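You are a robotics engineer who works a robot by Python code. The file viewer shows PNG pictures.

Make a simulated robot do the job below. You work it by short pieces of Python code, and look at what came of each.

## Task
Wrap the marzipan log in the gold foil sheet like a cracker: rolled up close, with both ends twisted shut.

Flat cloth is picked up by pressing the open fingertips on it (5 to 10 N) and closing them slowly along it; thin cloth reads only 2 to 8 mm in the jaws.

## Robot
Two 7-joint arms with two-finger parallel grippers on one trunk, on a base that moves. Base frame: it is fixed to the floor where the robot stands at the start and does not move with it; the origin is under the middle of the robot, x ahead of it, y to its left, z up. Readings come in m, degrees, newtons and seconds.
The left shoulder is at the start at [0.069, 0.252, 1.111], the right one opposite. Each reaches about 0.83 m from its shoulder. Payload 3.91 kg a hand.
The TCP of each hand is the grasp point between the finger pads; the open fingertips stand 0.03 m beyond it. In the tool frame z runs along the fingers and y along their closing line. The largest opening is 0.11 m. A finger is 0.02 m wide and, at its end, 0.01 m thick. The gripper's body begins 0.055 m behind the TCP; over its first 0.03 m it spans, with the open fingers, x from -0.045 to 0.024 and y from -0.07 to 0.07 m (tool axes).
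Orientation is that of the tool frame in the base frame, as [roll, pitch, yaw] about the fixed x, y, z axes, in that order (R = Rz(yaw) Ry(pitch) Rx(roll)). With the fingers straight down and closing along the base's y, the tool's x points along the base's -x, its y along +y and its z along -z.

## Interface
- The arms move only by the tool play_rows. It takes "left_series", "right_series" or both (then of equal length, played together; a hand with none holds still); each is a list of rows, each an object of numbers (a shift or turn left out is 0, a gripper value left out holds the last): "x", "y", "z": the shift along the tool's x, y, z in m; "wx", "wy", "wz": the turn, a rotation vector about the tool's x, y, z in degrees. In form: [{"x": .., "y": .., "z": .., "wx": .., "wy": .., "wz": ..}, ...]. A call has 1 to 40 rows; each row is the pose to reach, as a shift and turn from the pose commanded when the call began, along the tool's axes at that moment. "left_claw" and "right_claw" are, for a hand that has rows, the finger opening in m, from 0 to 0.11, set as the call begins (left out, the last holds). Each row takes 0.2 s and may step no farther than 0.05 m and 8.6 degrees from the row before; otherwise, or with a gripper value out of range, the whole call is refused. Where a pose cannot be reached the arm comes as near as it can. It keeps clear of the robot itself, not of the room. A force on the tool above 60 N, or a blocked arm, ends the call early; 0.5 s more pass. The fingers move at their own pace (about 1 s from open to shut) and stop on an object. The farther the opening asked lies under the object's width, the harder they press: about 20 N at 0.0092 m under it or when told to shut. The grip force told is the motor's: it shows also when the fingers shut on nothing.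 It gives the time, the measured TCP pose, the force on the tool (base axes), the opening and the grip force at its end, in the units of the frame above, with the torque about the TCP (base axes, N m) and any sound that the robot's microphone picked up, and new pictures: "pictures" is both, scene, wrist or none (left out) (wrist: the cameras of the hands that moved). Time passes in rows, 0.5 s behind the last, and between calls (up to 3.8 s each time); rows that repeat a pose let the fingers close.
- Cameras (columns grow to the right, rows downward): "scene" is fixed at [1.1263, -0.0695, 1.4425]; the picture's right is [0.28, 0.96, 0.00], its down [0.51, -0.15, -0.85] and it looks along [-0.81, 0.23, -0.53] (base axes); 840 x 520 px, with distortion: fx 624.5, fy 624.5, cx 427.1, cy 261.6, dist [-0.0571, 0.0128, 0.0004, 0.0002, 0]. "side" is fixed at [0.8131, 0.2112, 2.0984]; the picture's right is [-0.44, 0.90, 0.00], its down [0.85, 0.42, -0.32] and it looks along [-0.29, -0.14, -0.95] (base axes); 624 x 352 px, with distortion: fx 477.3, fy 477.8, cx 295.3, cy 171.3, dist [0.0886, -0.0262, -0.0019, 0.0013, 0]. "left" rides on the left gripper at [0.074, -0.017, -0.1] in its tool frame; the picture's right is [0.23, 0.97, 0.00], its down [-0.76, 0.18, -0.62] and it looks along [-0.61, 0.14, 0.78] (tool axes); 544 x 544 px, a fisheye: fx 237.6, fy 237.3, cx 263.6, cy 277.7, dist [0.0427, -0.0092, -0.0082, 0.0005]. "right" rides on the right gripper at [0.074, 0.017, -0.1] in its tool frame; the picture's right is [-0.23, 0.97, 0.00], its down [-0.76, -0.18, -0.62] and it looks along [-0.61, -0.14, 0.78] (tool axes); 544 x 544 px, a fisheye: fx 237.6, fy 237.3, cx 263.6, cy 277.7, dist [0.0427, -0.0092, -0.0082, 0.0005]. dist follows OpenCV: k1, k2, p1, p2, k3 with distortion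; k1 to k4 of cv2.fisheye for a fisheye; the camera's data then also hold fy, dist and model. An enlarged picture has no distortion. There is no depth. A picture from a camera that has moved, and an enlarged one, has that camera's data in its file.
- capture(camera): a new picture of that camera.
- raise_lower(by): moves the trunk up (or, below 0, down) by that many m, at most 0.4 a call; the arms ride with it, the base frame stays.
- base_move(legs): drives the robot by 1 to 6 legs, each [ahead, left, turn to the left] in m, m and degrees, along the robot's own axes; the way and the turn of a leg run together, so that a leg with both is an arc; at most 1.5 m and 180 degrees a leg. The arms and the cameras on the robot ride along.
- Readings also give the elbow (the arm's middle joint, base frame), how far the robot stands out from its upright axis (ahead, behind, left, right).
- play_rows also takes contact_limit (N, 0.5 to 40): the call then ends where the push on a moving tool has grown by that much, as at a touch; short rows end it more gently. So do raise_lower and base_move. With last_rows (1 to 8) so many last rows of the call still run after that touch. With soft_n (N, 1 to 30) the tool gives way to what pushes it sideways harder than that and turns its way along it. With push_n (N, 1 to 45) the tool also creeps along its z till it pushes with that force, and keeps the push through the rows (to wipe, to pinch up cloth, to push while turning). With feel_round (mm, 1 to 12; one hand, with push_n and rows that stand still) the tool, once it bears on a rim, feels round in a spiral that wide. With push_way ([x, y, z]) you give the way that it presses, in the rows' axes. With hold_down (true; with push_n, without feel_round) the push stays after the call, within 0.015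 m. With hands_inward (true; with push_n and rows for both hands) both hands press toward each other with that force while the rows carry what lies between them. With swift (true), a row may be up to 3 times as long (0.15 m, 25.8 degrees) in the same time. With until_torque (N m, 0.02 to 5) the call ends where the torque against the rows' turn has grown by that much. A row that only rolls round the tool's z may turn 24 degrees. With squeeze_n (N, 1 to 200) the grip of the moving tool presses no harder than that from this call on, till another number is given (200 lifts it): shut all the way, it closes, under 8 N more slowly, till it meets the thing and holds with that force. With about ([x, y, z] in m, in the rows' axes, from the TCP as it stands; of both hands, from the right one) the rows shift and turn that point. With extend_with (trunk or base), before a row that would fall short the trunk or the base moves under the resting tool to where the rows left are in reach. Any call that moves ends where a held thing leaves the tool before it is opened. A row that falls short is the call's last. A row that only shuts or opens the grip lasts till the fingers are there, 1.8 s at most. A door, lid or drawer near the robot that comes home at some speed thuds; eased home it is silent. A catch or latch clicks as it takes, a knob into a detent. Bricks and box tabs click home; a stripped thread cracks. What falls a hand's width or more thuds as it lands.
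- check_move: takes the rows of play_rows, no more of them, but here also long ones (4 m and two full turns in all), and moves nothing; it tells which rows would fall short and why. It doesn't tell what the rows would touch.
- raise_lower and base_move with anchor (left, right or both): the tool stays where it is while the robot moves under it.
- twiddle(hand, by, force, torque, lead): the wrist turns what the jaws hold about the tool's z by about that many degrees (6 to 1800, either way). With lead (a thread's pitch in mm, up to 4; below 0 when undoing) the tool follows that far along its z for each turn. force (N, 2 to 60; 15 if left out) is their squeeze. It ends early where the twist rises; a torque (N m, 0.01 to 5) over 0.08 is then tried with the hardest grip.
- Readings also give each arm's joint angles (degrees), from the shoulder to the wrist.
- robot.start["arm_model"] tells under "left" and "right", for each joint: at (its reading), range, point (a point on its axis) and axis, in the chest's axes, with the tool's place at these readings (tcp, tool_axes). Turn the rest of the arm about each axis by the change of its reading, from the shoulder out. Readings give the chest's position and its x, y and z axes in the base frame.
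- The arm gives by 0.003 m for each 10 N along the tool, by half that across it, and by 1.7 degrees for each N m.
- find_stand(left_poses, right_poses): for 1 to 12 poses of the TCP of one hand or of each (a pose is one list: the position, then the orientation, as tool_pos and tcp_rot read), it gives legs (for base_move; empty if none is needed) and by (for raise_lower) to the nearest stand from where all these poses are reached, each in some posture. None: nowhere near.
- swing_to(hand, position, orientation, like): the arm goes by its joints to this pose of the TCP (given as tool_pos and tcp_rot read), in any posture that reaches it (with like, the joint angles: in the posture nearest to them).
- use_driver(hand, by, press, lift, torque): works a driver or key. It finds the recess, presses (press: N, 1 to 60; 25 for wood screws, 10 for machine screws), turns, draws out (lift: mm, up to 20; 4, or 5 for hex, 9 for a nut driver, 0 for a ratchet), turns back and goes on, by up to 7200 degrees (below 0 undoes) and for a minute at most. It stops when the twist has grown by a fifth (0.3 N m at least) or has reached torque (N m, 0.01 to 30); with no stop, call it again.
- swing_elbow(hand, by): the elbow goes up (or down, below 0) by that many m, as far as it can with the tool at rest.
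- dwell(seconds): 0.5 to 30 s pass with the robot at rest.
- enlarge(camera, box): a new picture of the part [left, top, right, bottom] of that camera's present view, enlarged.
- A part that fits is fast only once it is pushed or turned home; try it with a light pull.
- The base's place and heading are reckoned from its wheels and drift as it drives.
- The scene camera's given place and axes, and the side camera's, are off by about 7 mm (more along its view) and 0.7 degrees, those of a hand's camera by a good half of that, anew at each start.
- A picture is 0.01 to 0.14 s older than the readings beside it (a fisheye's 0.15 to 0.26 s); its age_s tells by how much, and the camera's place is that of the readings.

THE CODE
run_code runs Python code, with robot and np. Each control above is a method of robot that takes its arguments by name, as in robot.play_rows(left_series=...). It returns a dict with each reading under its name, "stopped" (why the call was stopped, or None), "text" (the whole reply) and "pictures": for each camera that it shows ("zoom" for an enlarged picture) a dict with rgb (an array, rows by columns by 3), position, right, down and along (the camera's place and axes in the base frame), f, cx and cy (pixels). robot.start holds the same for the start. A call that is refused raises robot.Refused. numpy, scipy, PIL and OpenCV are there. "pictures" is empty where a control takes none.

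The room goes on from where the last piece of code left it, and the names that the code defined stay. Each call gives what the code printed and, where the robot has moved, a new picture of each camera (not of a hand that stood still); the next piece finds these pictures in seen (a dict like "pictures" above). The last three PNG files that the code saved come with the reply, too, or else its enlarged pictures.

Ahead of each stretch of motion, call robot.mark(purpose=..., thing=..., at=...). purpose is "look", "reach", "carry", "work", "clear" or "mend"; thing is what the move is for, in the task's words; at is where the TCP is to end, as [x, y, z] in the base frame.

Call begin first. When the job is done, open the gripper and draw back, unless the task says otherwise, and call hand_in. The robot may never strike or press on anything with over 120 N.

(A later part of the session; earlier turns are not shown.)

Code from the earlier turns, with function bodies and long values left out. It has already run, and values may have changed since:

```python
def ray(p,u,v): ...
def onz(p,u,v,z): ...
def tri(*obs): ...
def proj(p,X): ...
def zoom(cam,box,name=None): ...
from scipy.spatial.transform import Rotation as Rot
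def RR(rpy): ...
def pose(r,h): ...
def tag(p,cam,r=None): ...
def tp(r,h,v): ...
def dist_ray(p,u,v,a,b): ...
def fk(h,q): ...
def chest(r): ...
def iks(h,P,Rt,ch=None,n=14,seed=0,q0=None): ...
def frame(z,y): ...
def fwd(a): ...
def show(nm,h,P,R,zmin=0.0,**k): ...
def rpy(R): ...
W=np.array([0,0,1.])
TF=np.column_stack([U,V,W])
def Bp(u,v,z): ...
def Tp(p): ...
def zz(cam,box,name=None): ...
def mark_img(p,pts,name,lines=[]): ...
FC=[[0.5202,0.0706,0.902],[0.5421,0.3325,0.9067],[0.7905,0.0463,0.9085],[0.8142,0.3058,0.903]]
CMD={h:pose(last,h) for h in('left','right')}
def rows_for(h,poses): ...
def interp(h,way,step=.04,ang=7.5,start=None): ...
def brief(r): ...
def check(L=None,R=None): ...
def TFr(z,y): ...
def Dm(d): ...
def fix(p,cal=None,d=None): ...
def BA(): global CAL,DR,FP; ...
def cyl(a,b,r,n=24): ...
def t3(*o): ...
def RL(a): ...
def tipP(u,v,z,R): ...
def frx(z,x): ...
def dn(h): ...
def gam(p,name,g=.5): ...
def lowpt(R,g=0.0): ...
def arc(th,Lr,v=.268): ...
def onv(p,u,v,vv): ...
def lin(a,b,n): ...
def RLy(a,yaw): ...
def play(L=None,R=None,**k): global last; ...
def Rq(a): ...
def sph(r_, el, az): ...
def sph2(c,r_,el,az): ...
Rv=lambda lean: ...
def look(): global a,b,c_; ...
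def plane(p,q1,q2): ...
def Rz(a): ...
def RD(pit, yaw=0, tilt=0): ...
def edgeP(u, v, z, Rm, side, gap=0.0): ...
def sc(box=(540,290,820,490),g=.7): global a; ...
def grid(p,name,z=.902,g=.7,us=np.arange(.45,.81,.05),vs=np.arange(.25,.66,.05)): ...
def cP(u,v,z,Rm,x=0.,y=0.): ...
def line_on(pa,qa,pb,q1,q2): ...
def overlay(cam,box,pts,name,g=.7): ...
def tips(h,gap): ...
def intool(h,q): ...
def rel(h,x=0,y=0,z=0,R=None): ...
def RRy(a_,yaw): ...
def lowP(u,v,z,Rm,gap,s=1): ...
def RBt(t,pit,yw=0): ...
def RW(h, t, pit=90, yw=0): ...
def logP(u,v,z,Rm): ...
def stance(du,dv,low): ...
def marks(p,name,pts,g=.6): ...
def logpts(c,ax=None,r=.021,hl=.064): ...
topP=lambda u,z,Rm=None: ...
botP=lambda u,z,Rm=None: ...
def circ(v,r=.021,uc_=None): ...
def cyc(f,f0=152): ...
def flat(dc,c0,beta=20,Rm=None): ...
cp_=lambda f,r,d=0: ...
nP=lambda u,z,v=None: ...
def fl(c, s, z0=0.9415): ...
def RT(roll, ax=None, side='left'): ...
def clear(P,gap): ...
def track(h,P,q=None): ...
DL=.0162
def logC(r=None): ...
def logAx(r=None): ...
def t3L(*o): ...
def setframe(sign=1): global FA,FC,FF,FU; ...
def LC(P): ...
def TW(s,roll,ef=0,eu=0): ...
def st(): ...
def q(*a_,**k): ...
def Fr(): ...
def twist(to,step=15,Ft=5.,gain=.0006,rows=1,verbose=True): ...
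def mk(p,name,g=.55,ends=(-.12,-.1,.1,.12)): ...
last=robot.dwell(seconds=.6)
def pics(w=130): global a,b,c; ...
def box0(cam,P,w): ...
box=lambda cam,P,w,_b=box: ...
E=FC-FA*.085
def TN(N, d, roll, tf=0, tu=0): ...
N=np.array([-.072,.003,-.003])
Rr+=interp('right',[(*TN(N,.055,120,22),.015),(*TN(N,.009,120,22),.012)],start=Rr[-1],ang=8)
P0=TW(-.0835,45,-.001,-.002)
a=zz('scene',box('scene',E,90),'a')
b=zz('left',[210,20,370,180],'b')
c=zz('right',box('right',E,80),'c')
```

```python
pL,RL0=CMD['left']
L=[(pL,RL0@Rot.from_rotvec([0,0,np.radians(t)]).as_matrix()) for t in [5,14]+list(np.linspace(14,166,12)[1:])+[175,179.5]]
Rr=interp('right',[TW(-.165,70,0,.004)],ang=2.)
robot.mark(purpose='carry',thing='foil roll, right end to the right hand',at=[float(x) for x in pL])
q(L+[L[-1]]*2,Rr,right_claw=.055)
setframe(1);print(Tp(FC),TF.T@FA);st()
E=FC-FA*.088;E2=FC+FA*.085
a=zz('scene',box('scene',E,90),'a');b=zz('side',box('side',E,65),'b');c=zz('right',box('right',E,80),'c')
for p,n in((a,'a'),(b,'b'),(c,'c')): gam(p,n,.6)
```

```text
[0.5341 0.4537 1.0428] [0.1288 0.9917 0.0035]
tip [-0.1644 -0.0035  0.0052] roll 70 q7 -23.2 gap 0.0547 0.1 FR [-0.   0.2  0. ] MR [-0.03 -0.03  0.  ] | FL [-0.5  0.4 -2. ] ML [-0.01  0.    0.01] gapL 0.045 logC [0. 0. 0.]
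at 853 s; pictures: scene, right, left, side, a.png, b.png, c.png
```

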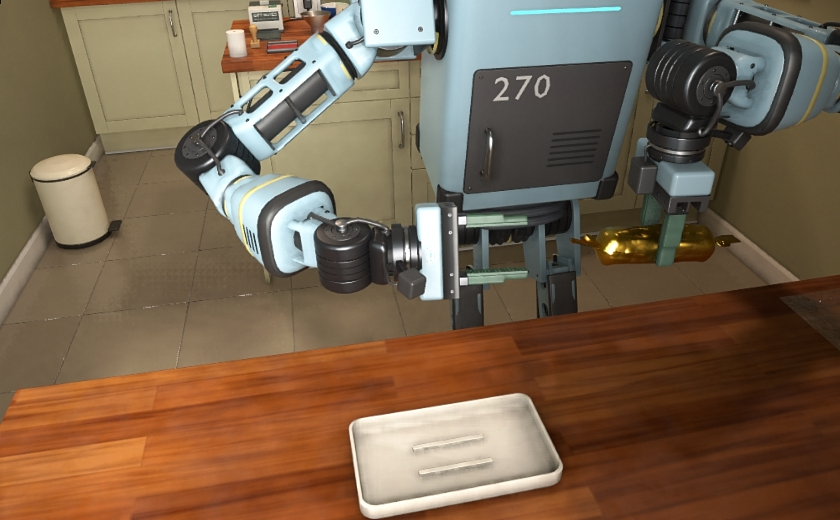

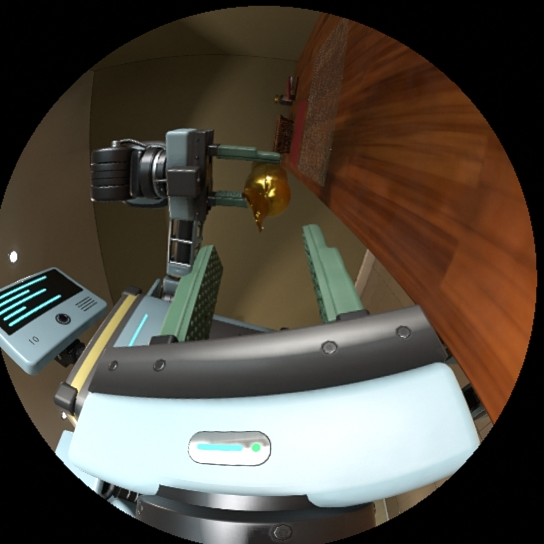

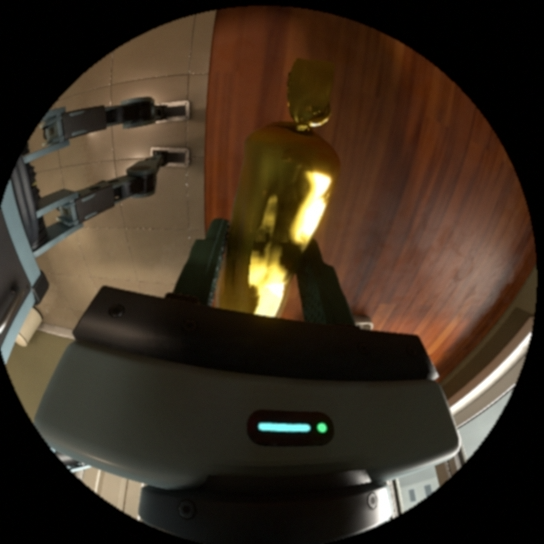

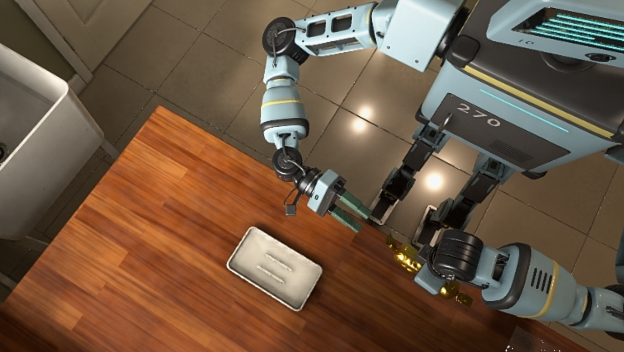

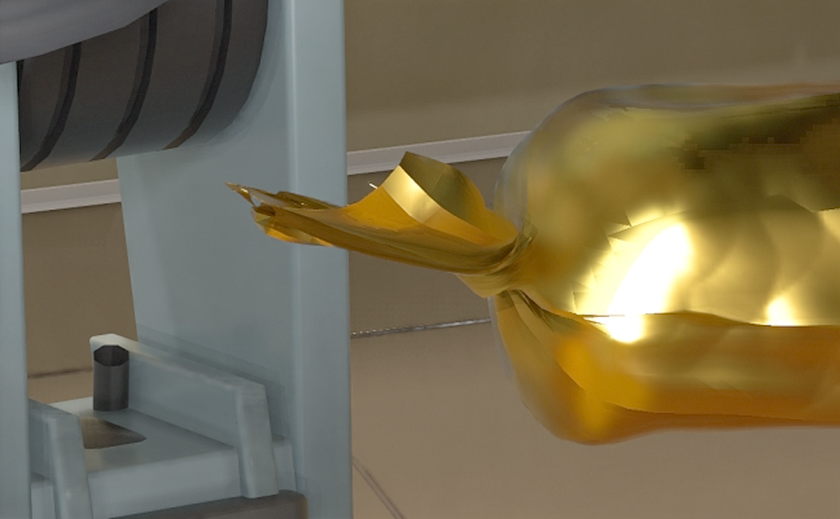

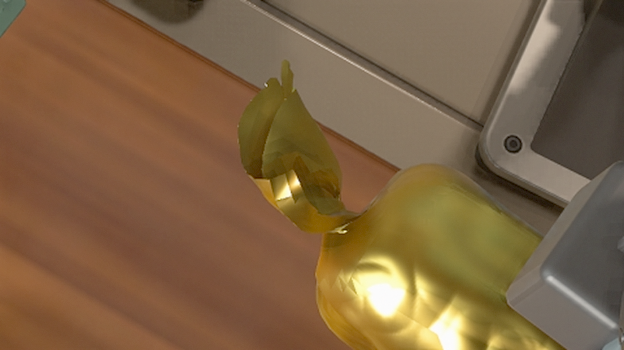

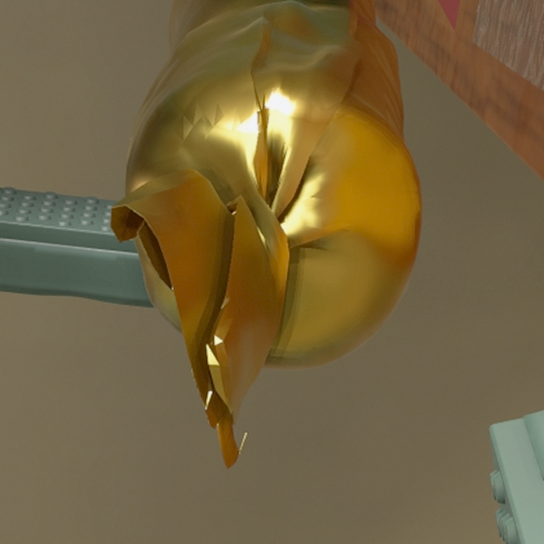

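```python
tip=t3L((a,227,185),(b,287,62),(c,230,467));wing=t3L((a,405,153),(b,250,178),(c,115,225));neck=t3L((a,515,265),(b,340,222),(c,280,240))
print(tip,wing,neck)
print('rim mid',t3L((a,255,210),(c,215,345)),t3L((a,345,205),(c,175,290)))
# log end face centre
print(t3L((a,590,265),(b,365,225)))
mk(a,'a');mk(c,'c')
a5=zz('scene',box('scene',E2,90),'b');gam(a5,'b',.6)
l5=zz('left',[230,30,380,180]);
```

```text
(array([-0.1095, -0.0172,  0.0034]), array([0.0002, 0.0006, 0.0004])) (array([-0.0995,  0.0132,  0.0233]), array([0.0029, 0.0031, 0.0027])) (array([-0.0774,  0.0044,  0.    ]), array([0.0018, 0.0014, 0.0013]))
rim mid (array([-0.111 , -0.0001,  0.0084]), array([0.0011, 0.0011])) (array([-0.1011,  0.0039,  0.013 ]), array([0.0007, 0.0007]))
(array([-0.0702,  0.0049,  0.0026]), array([0.0034, 0.0034]))
at 853 s; pictures: a.png, c.png, b.png
```

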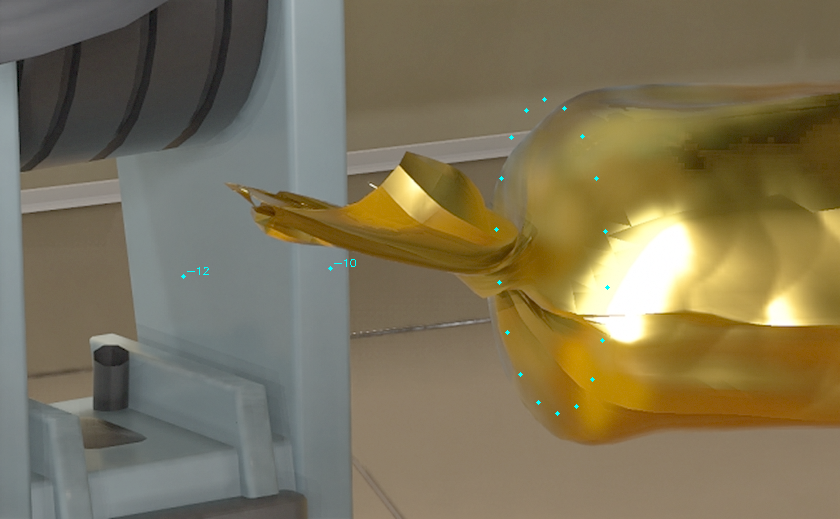

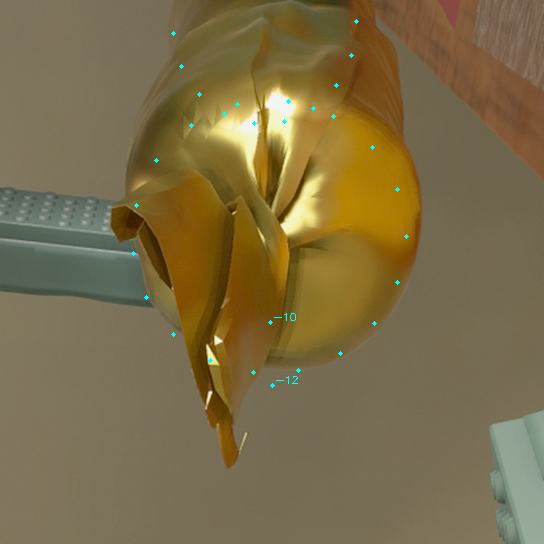

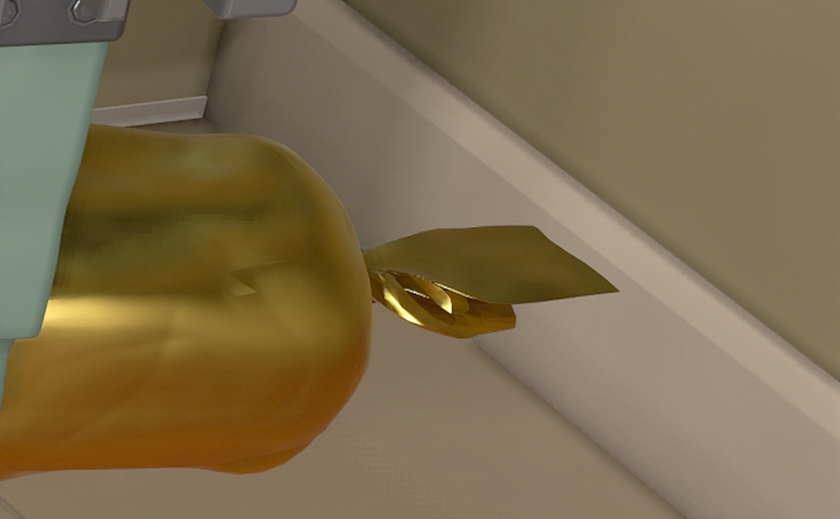

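```python
N=np.array([-.0775,.004,.0])
Rr=interp('right',[(*TN(N,.052,64,-14,17),.015),(*TN(N,.008,64,-14,17),.012)],ang=6)
t_=robot.check_move(right_series=rows_for('right',Rr))['text'];print(len(Rr),t_)
assert 'every row' in t_
robot.mark(purpose='reach',thing='right end of the foil roll',at=[float(x) for x in Rr[-1][0]])
q(R=Rr+[Rr[-1]],right_claw=.048);st()
a=zz('scene',box('scene',E,110),'a');b=zz('side',box('side',E,75),'b');c=zz('right',box('right',E,120),'c')
for p,n in((a,'a'),(b,'b'),(c,'c')): gam(p,n,.6)
```

```text
8 every row is in reach
tip [-0.0851  0.0034  0.0031] roll 63 q7 41.5 gap 0.0477 0.0 FR [ 0.   0.6 -0.9] MR [-0.   -0.01 -0.01] | FL [-0.3  0.3 -3. ] ML [-0.02  0.01  0.  ] gapL 0.045 logC [-0.0001 -0.      0.0001]
at 855 s; pictures: scene, right, side, a.png, b.png, c.png
```

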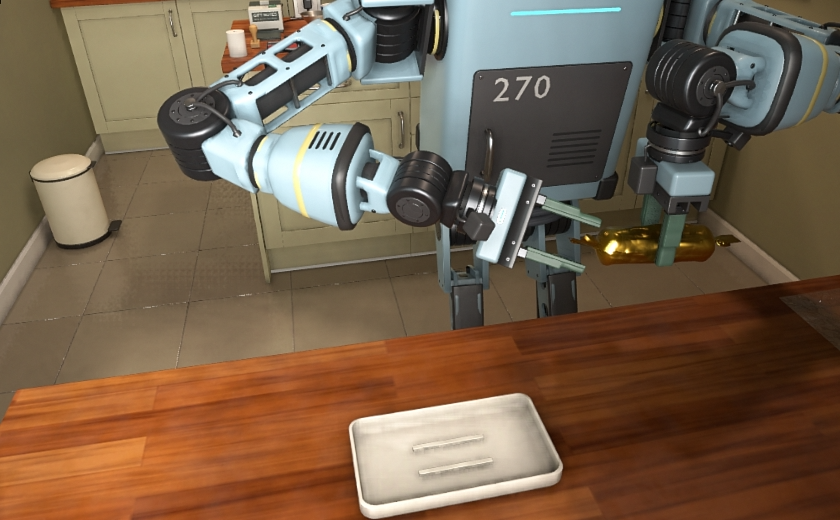

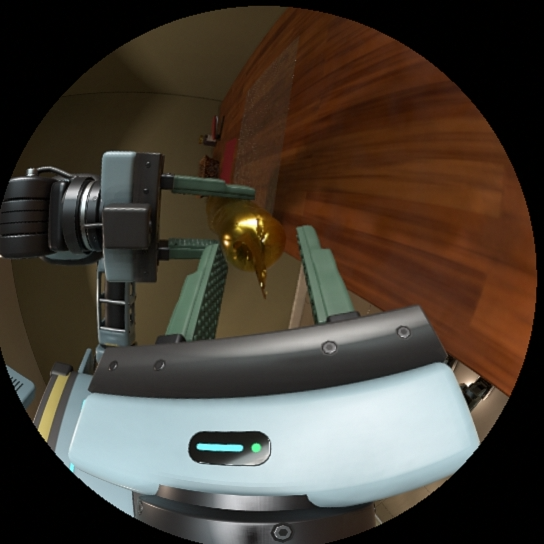

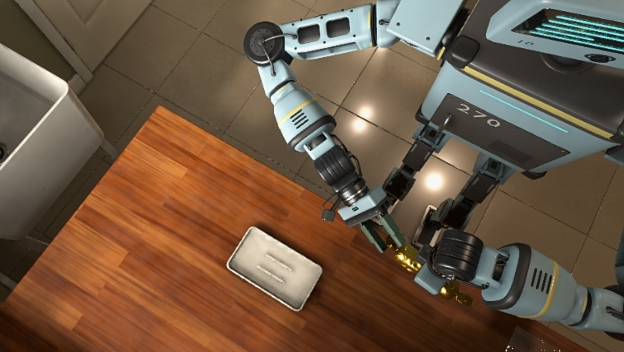

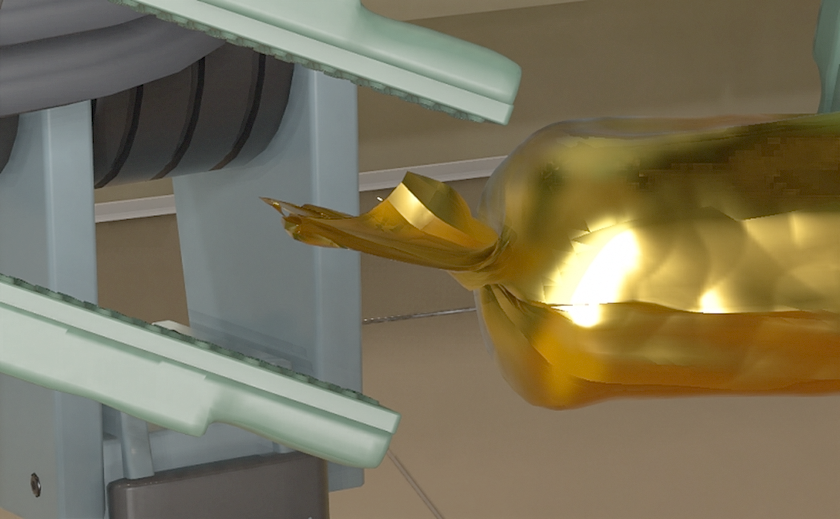

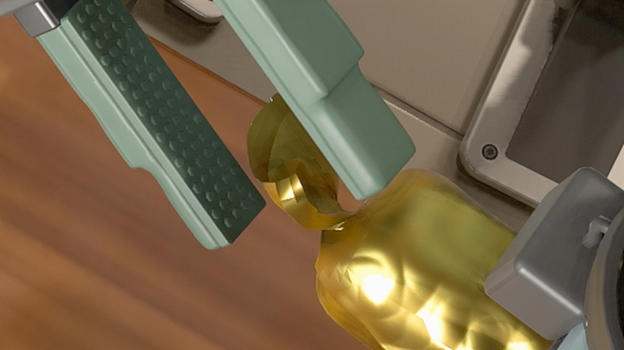

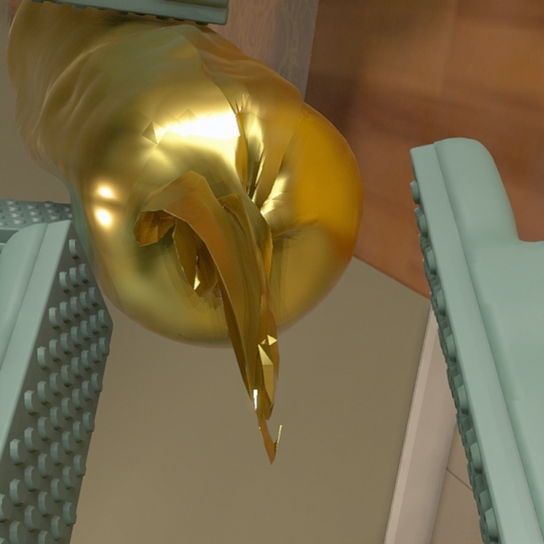

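```python
print(last['right_joint angles'])
P1=TW(-.0865,80,.003,0.)
Rr=interp('right',[P1],ang=4)
chk=Rr+interp('right',[TW(-.087,172,.003,0.)],start=P1,ang=8)
t_=robot.check_move(right_series=rows_for('right',chk))['text'];print(t_);assert 'every row' in t_
robot.mark(purpose='work',thing='right end of the foil roll',at=[float(x) for x in chk[-1][0]])
q(R=[CMD['right']]*5,right_claw=0.);st()
if last['right_gripper_force']>15:
    q(R=Rr);st()
    S=dict(s=-.0865,roll=80,ef=.003,eu=0.,smax=-.081)
    twist(172,step=23,Ft=3.)
a=zz('scene',box('scene',E,110),'a');b=zz('side',box('side',E,75),'b');c=zz('scene',box('scene',E2,90),'c')
for p,n in((a,'a'),(b,'b'),(c,'c')): gam(p,n,.6)
```

```text
[68.7, 60.4, -77.8, 125.5, -93.2, 12.6, 41.5]
every row is in reach
tip [-0.0849  0.0033  0.0017] roll 63 q7 41.1 gap 0.0025 20.2 FR [-0.  -0.3  0.2] MR [-0.04  0.04  0.01] | FL [ 0.3 -0.7 -2.8] ML [0.   0.05 0.05] gapL 0.045 logC [-0.      0.     -0.0002]
tip [-0.0869  0.0029  0.0001] roll 80 q7 -8.4 gap 0.0025 20.3 FR [ 1.1 -0.  -0.1] MR [-0.   -0.01 -0.02] | FL [ 0.2 -1.1 -2.8] ML [ 0.04  0.01 -0.03] gapL 0.045 logC [ 0.     -0.0014 -0.0008]
tip [-0.087   0.0035  0.0006] roll 103 q7 10.3 gap 0.0025 19.6 FR [ 2.  -0.3  1.2] MR [-0.02  0.    0.01] | FL [-1.8 -0.6 -2.6] ML [ 0.02 -0.02 -0.03] gapL 0.045 logC [-0.0001 -0.0013 -0.0009]
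tip [-0.0885  0.003  -0.    ] roll 126 q7 28.2 gap 0.0025 20.2 FR [ 2.3  1.  -0.3] MR [-0.01  0.01 -0.01] | FL [-2.7  0.1 -1.7] ML [ 0.07 -0.02 -0.05] gapL 0.045 logC [-0.0001 -0.0012 -0.001 ]
tip [-0.0886  0.0032  0.0004] roll 149 q7 46.3 gap 0.0025 20.4 FR [ 2.3 -0.4 -0.2] MR [-0.04  0.01 -0.01] | FL [-2.5 -0.3 -2.7] ML [ 0.03 -0.02  0.02] gapL 0.045 logC [-0.     -0.0012 -0.0009]
tip [-0.0884  0.0043  0.0012] roll 172 q7 63.9 gap 0.0025 20.5 FR [2.6 0.5 0.3] MR [-0.04  0.02  0.  ] | FL [-2.5  0.7 -2.9] ML [ 0.05 -0.    0.05] gapL 0.045 logC [-0.0001 -0.0012 -0.001 ]
at 865 s; pictures: scene, right, side, a.png, b.png, c.png
```

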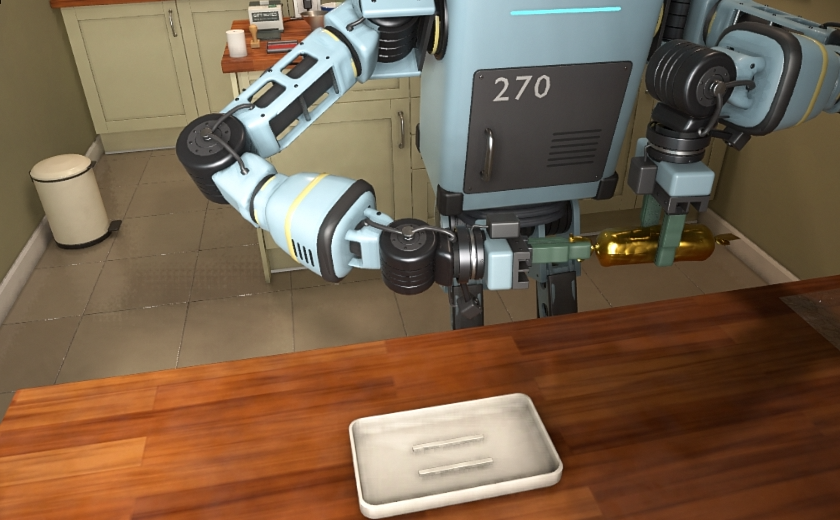

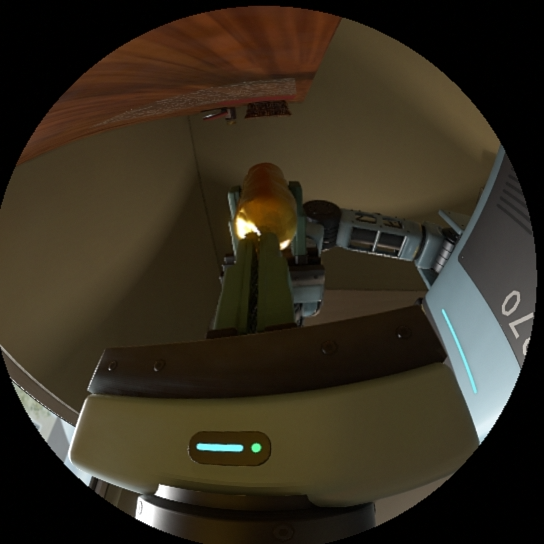

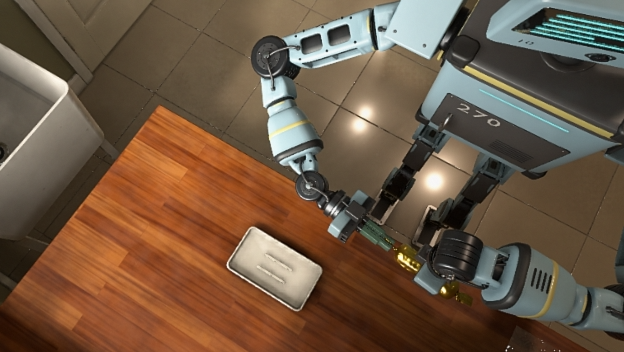

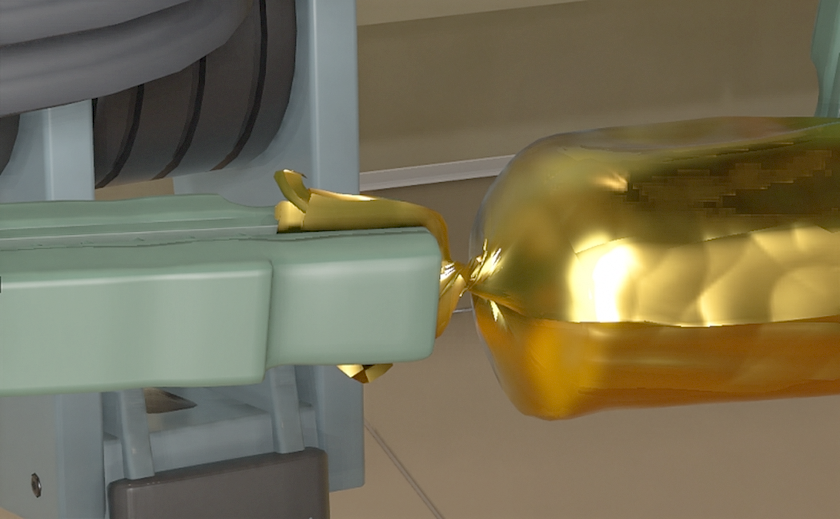

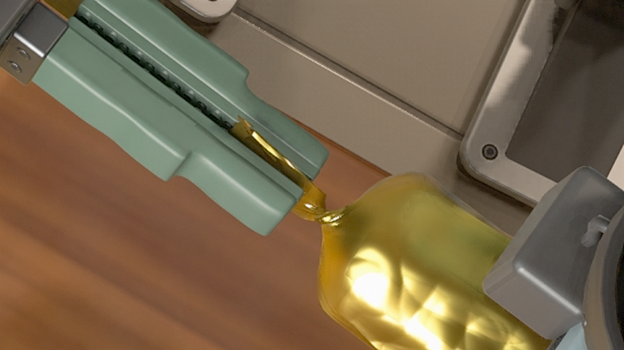

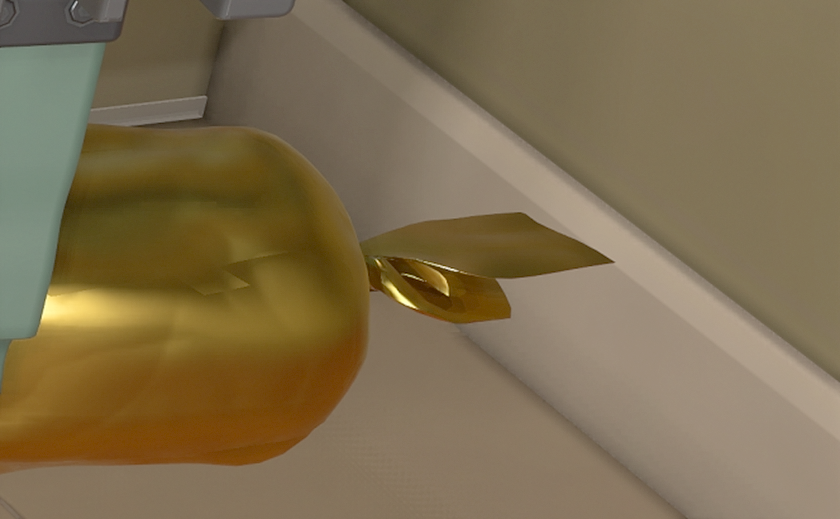

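```python
robot.mark(purpose='clear',thing='right end of the foil roll',at=[float(x) for x in TW(-.165,172,0,0)[0]])
P0=TW(-.0875,172,.003,0.)
q(R=[P0]);
q(R=[P0,P0,P0]+interp('right',[(*TW(-.165,172,.002,0),.02)],start=P0),right_claw=.05);st()
a=zz('scene',box('scene',E,90),'a');b=zz('side',box('side',E,65),'b');c=zz('right',box('right',E,80),'c')
for p,n in((a,'a'),(b,'b'),(c,'c')): gam(p,n,.6)
```

```text
tip [-0.1645  0.0032  0.0011] roll 172 q7 60.4 gap 0.0502 0.1 FR [-0.4  0.5 -0.3] MR [ 0.03 -0.03  0.01] | FL [ 0.6 -0.  -2.3] ML [-0.02  0.   -0.03] gapL 0.045 logC [ 0.0004 -0.0013 -0.001 ]
at 868 s; pictures: scene, right, side, a.png, b.png, c.png
```

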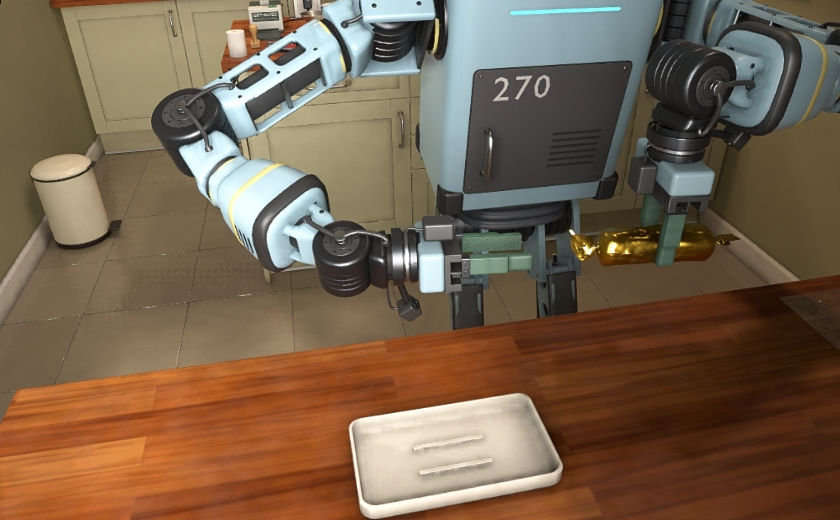

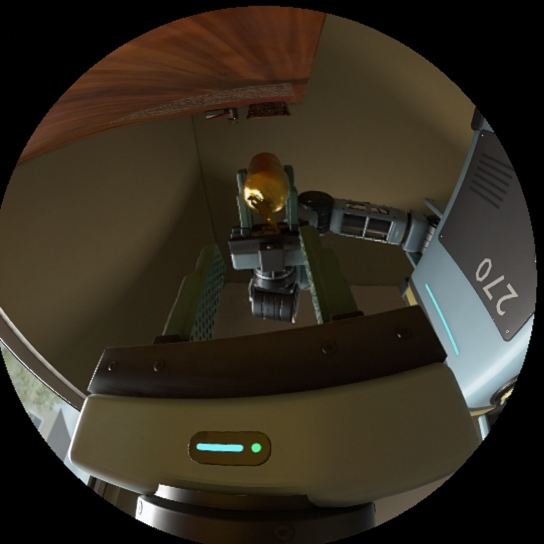

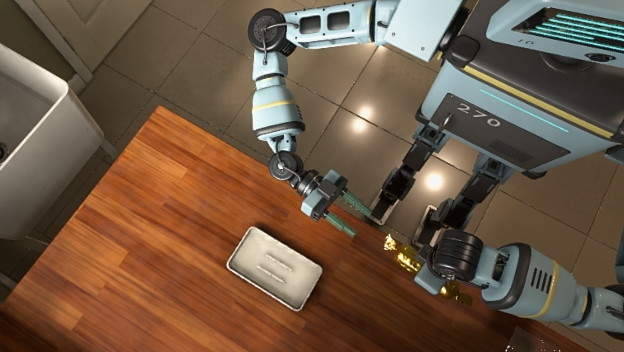

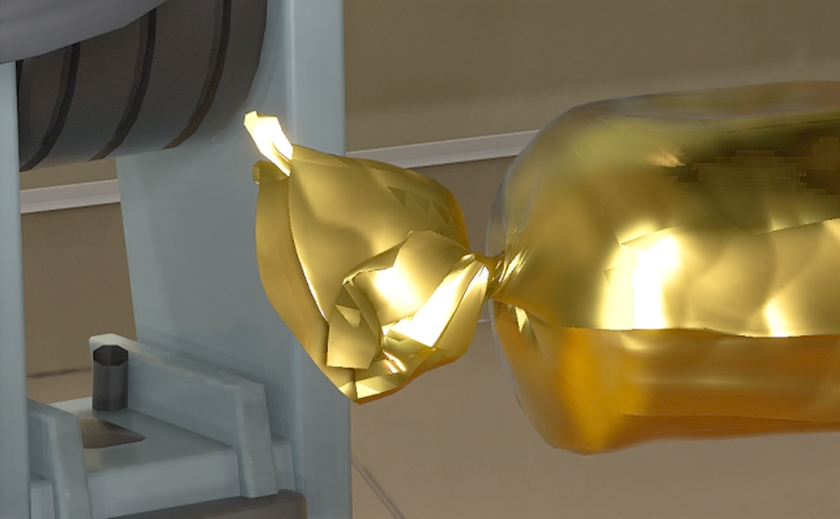

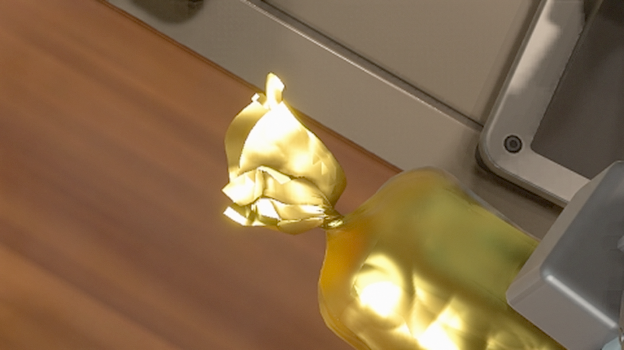

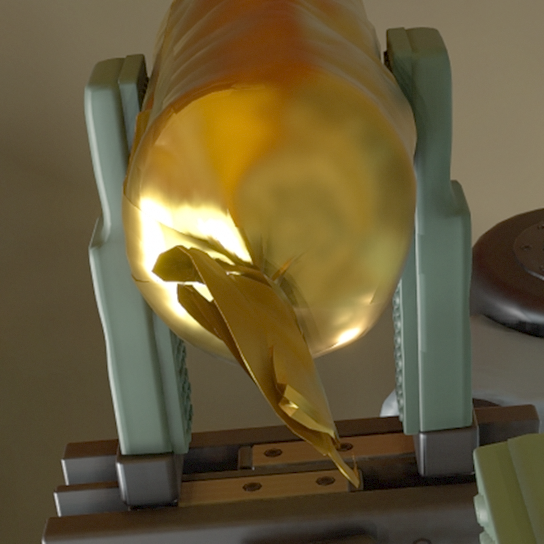

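```python
tip=t3L((a,247,115),(b,273,75),(c,358,488));wing=t3L((a,357,402),(b,226,212),(c,158,268))
d=wing[0]-tip[0];print(tip,wing,'roll',np.degrees(np.arctan2(d[1],d[2])),'neck',t3L((a,495,278),(b,335,222)))
a=zz('scene',box('scene',FC,230),'a');mk(a,'a');gam(a,'b',.6)
l=zz('left',[200,40,400,320]);gam(l,'c',.55)
```

```text
(array([-0.1109, -0.009 ,  0.0193]), array([0.0003, 0.0013, 0.0013])) (array([-0.1   ,  0.0164, -0.0102]), array([0.0004, 0.0012, 0.0014])) roll 139.27099137423141 neck (array([-0.0795,  0.0065,  0.0011]), array([0.0005, 0.0005]))
at 868 s; pictures: a.png, b.png, c.png
```

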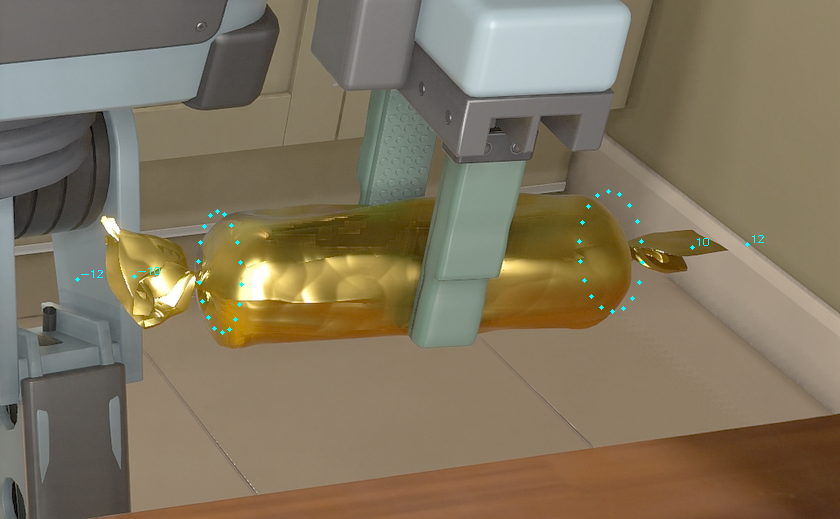

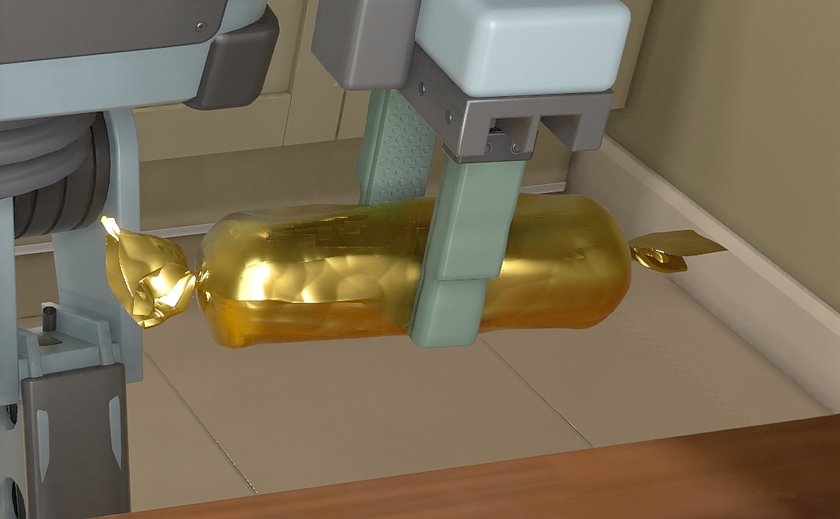

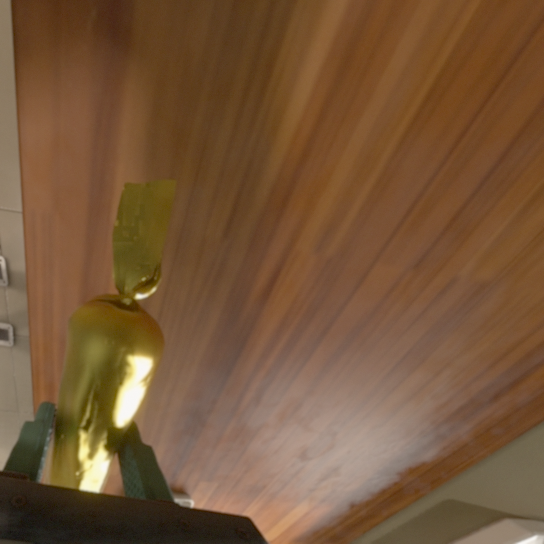

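```python
RP=RLy(90,-2);PL=Bp(.61,.465,.9225)
L=interp('left',[(PL+W*(DL+.04),RP,.022),(PL+W*(DL+.008),RP,.012)])
Rr=interp('right',[(TW(-.24,172,-.02,.06)[0],TW(-.24,172)[1])],step=.014)
t_=robot.check_move(left_series=rows_for('left',L+[(PL+W*(DL-.005),RP)]))['text'];print(t_);assert 'every row' in t_
robot.mark(purpose='carry',thing='wrapped marzipan log',at=[float(x) for x in PL+W*DL])
play(L,Rr)
print(Tp(logC()))
p,Rm=CMD['left']
play(interp('left',[(p-W*.014,Rm,.002)]),contact_limit=2.8)
for h in('left','right'): CMD[h]=pose(last,h)
print(Tp(logC()))
last=robot.dwell(seconds=.5);print(last['left_contact_force'],last.get('left_mean force'),Tp(logC()))
a=zz('scene',box('scene',logC(),230),'a');gam(a,'a',.6)
```

```text
every row is in reach
t 869.8 stopped None
left uvz [0.6092 0.4655 0.9487] z [ 0.01  0.   -1.  ] y [ 1.   -0.04  0.01] F [-0.4 -0.2 -3.2] M [-0.02 -0.01  0.03] gap 0.0447 19.7 q [88.8, 12.3, -88.7, 77.4, 77.2, -85.8, -26.7]
right uvz [0.4795 0.1902 1.1034] z [0.13 0.99 0.  ] y [-0.98  0.13 -0.14] F [0.4 0.  0.4] M [-0.05 -0.02  0.03] gap 0.0502 0.0 q [54.2, 80.4, -63.1, 114.2, -1.9, 50.3, 61.5]
  > left joints allow a turn about the tool's z of: [140.0, -220.0]
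  > right joints allow a turn about the tool's z of: [110.0, -290.0]
[0.6093 0.4655 0.9325]
t 871.7 stopped stopped in row 7 (left hand): the force on the tool changed by as much as was asked; the commanded pose now lies on the row's line, as far along as the tool got
left uvz [0.609  0.4657 0.9405] z [ 0.01  0.   -1.  ] y [ 1.   -0.04  0.01] F [ 0.2  0.  -2.3] M [-0.02 -0.01 -0.02] gap 0.0449 19.4 q [87.9, 12.3, -88.9, 76.9, 76.6, -85.1, -27.2]
right uvz [0.4795 0.1902 1.103 ] z [0.13 0.99 0.  ] y [-0.98  0.13 -0.14] F [-0.9  0.4  0.8] M [ 0.01 -0.01  0.01] gap 0.0502 0.0 q [54.2, 80.4, -63.1, 114.2, -1.8, 50.3, 61.5]
  > left joints allow a turn about the tool's z of: [140.0, -220.0]
  > stopped in row 7 (left hand): the force on the tool changed by as much as was asked; the commanded pose now lies on the row's line, as far along as the tool got
[0.6091 0.4657 0.9243]
[0.2, 0.1, -0.1] [0.04, -0.4, -1.52] [0.6093 0.4658 0.9241]
at 872 s; pictures: scene, right, left, side, a.png
```

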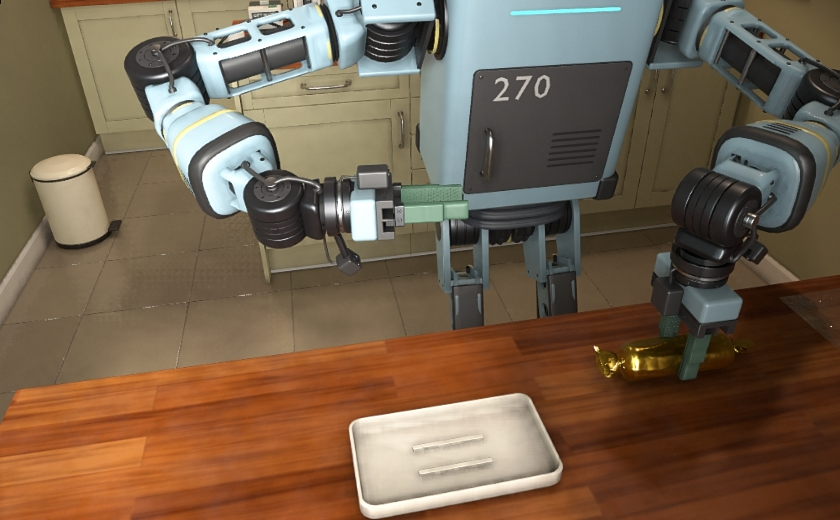

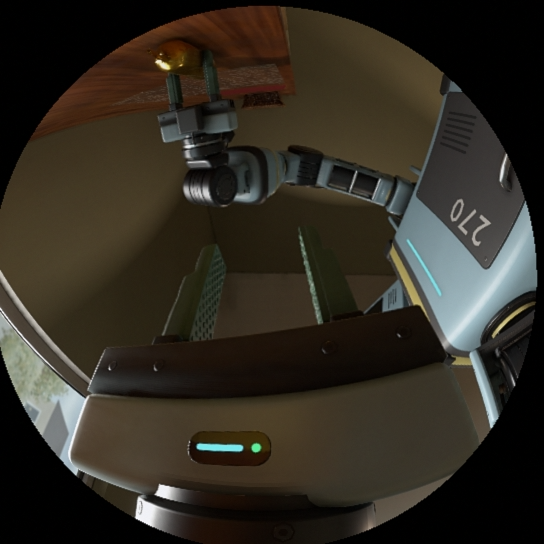

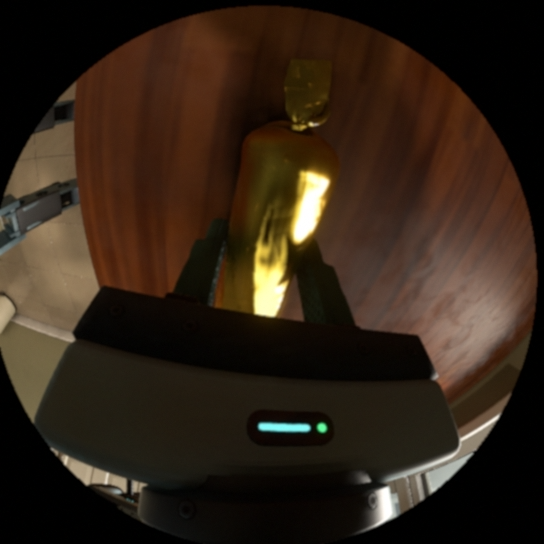

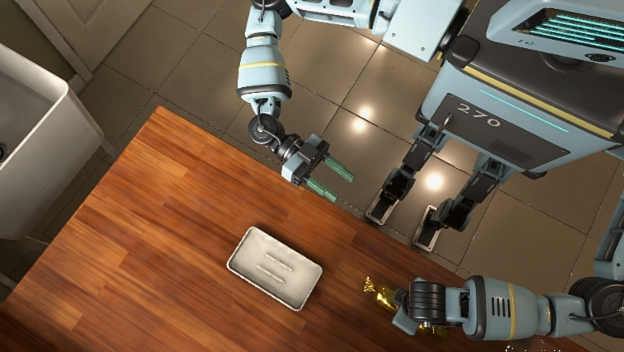

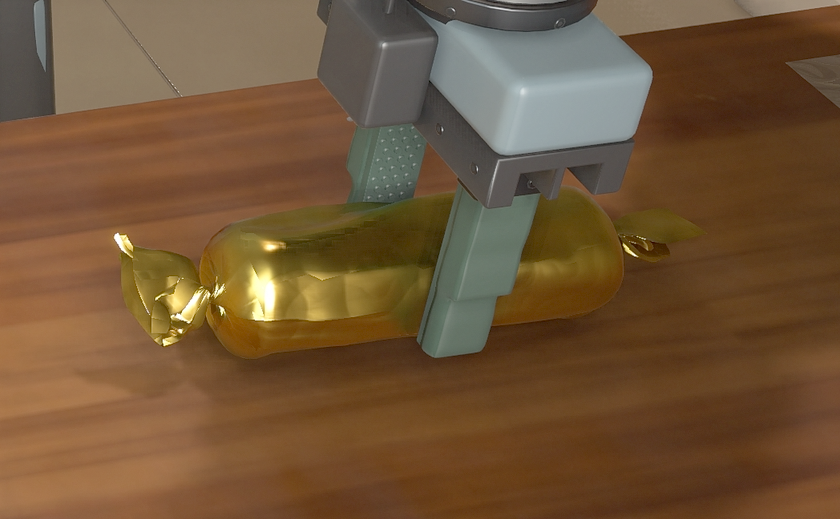

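```python
p,Rm=CMD['left'];P=(p-W*.0015,Rm)
play([P,P,P])
robot.mark(purpose='clear',thing='wrapped marzipan log',at=[float(x) for x in Bp(.57,.56,1.07)])
play([P]*4,left_claw=.066)
a=zz('scene',box('scene',logC(),230),'a');gam(a,'a',.6)
```

```text
t 872.8 stopped None
left uvz [0.6091 0.4658 0.9402] z [ 0.01  0.   -1.  ] y [ 1.   -0.03  0.01] F [-0.   0.2  2.1] M [-0.    0.03 -0.01] gap 0.045 20.1 q [87.8, 12.3, -88.8, 76.8, 76.5, -85.0, -26.8]
right uvz [0.4793 0.1902 1.103 ] z [0.13 0.99 0.  ] y [-0.98  0.13 -0.14] F [-0.3 -1.  -0.1] M [ 0.01 -0.01  0.  ] gap 0.0502 0.0 q [54.1, 80.4, -63.1, 114.1, -1.9, 50.3, 61.5]
  > left_mean force: [0.08, -0.03, 2.08]
  > right_mean force: [-0.17, 0.23, -0.35]
  > left joints allow a turn about the tool's z of: [140.0, -220.0]
t 874.4 stopped None
left uvz [0.609  0.4657 0.9403] z [ 0.01  0.   -1.  ] y [ 1.   -0.03  0.01] F [-0.4  0.3 -0.9] M [ 0.01  0.02 -0.06] gap 0.0658 0.0 q [87.8, 12.3, -88.8, 76.8, 76.5, -85.1, -26.7]
right uvz [0.4794 0.1902 1.103 ] z [0.13 0.99 0.  ] y [-0.98  0.13 -0.14] F [-0.4  0.5  0.5] M [-0.02 -0.01 -0.01] gap 0.0502 0.0 q [54.2, 80.4, -63.1, 114.2, -1.8, 50.3, 61.5]
  > left_mean force: [-0.03, 0.14, -0.21]
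  > right_mean force: [-0.05, 0.01, -0.07]
  > left joints allow a turn about the tool's z of: [140.0, -220.0]
at 874 s; pictures: scene, left, side, a.png
```

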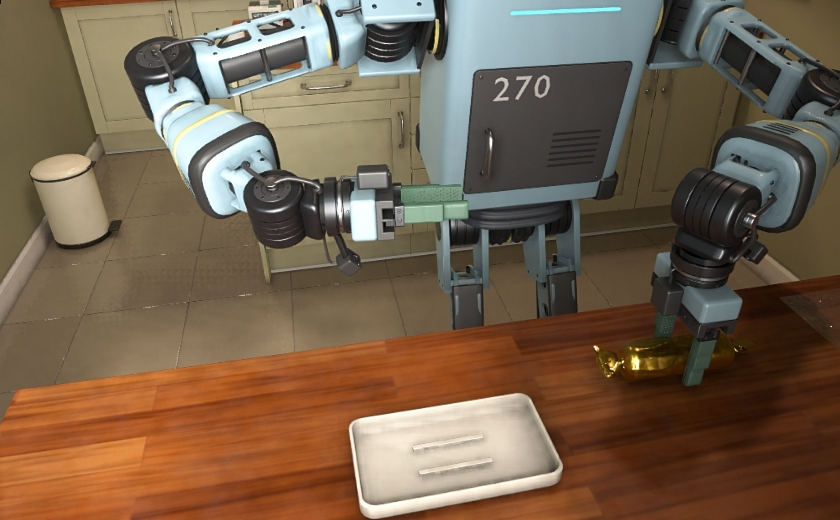

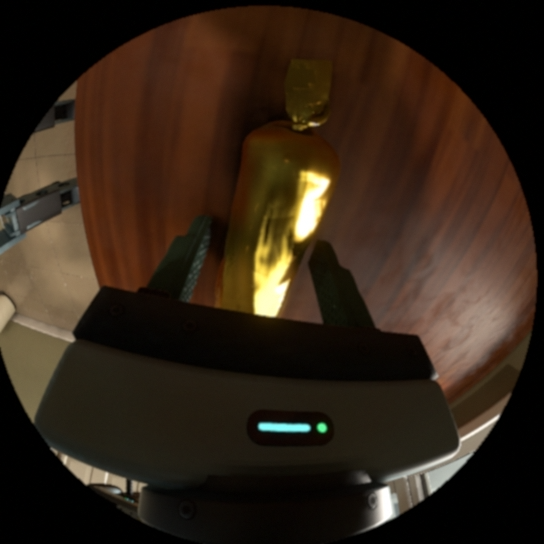

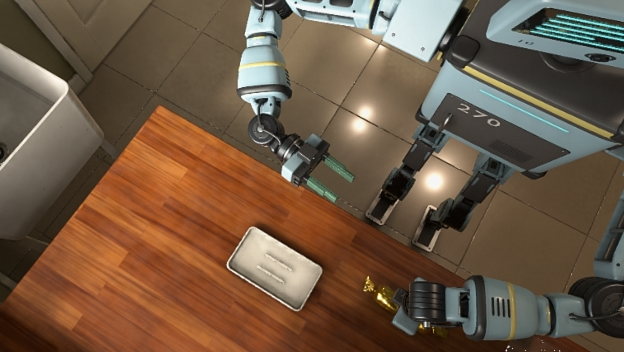

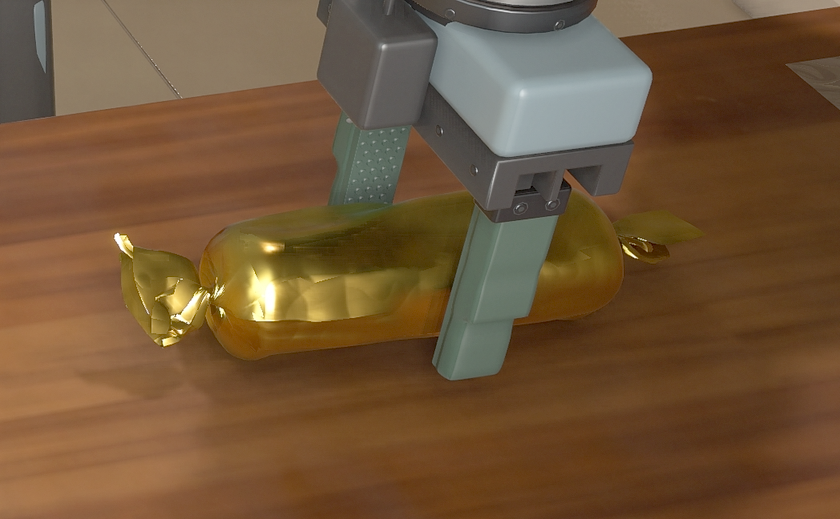

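```python
p,Rm=CMD['left']
L=interp('left',[(p+W*.06,Rm,.02),(Bp(.53,.55,1.085),Rm,.03)])
t_=robot.check_move(left_series=rows_for('left',L))['text'];print(t_);assert 'every row' in t_
play(L,left_claw=.08)
last=robot.dwell(seconds=5.)
Cc=Bp(.609,.466,.9225)
a=zz('scene',box('scene',Cc,200),'a');gam(a,'a',.65)
b=zz('side',box('side',Cc,130),'b');gam(b,'b',.65)
c=zz('left',box('left',Cc,200),'c');gam(c,'c',.6)
```

```text
every row is in reach
t 876.5 stopped None
left uvz [0.5302 0.5498 1.0843] z [ 0.01  0.   -1.  ] y [ 1.   -0.03  0.01] F [-0.3 -0.1 -0.4] M [-0.02  0.01  0.02] gap 0.0799 0.1 q [97.7, 31.5, -79.6, 108.5, 88.6, -98.9, -15.2]
right uvz [0.4793 0.1903 1.1029] z [0.13 0.99 0.  ] y [-0.98  0.13 -0.14] F [-0.3  1.1  0.3] M [0. 0. 0.] gap 0.0502 0.1 q [54.1, 80.4, -63.1, 114.1, -1.8, 50.3, 61.5]
  > left joints allow a turn about the tool's z of: [150.0, -190.0]
at 881 s; pictures: scene, left, side, a.png, b.png, c.png
```

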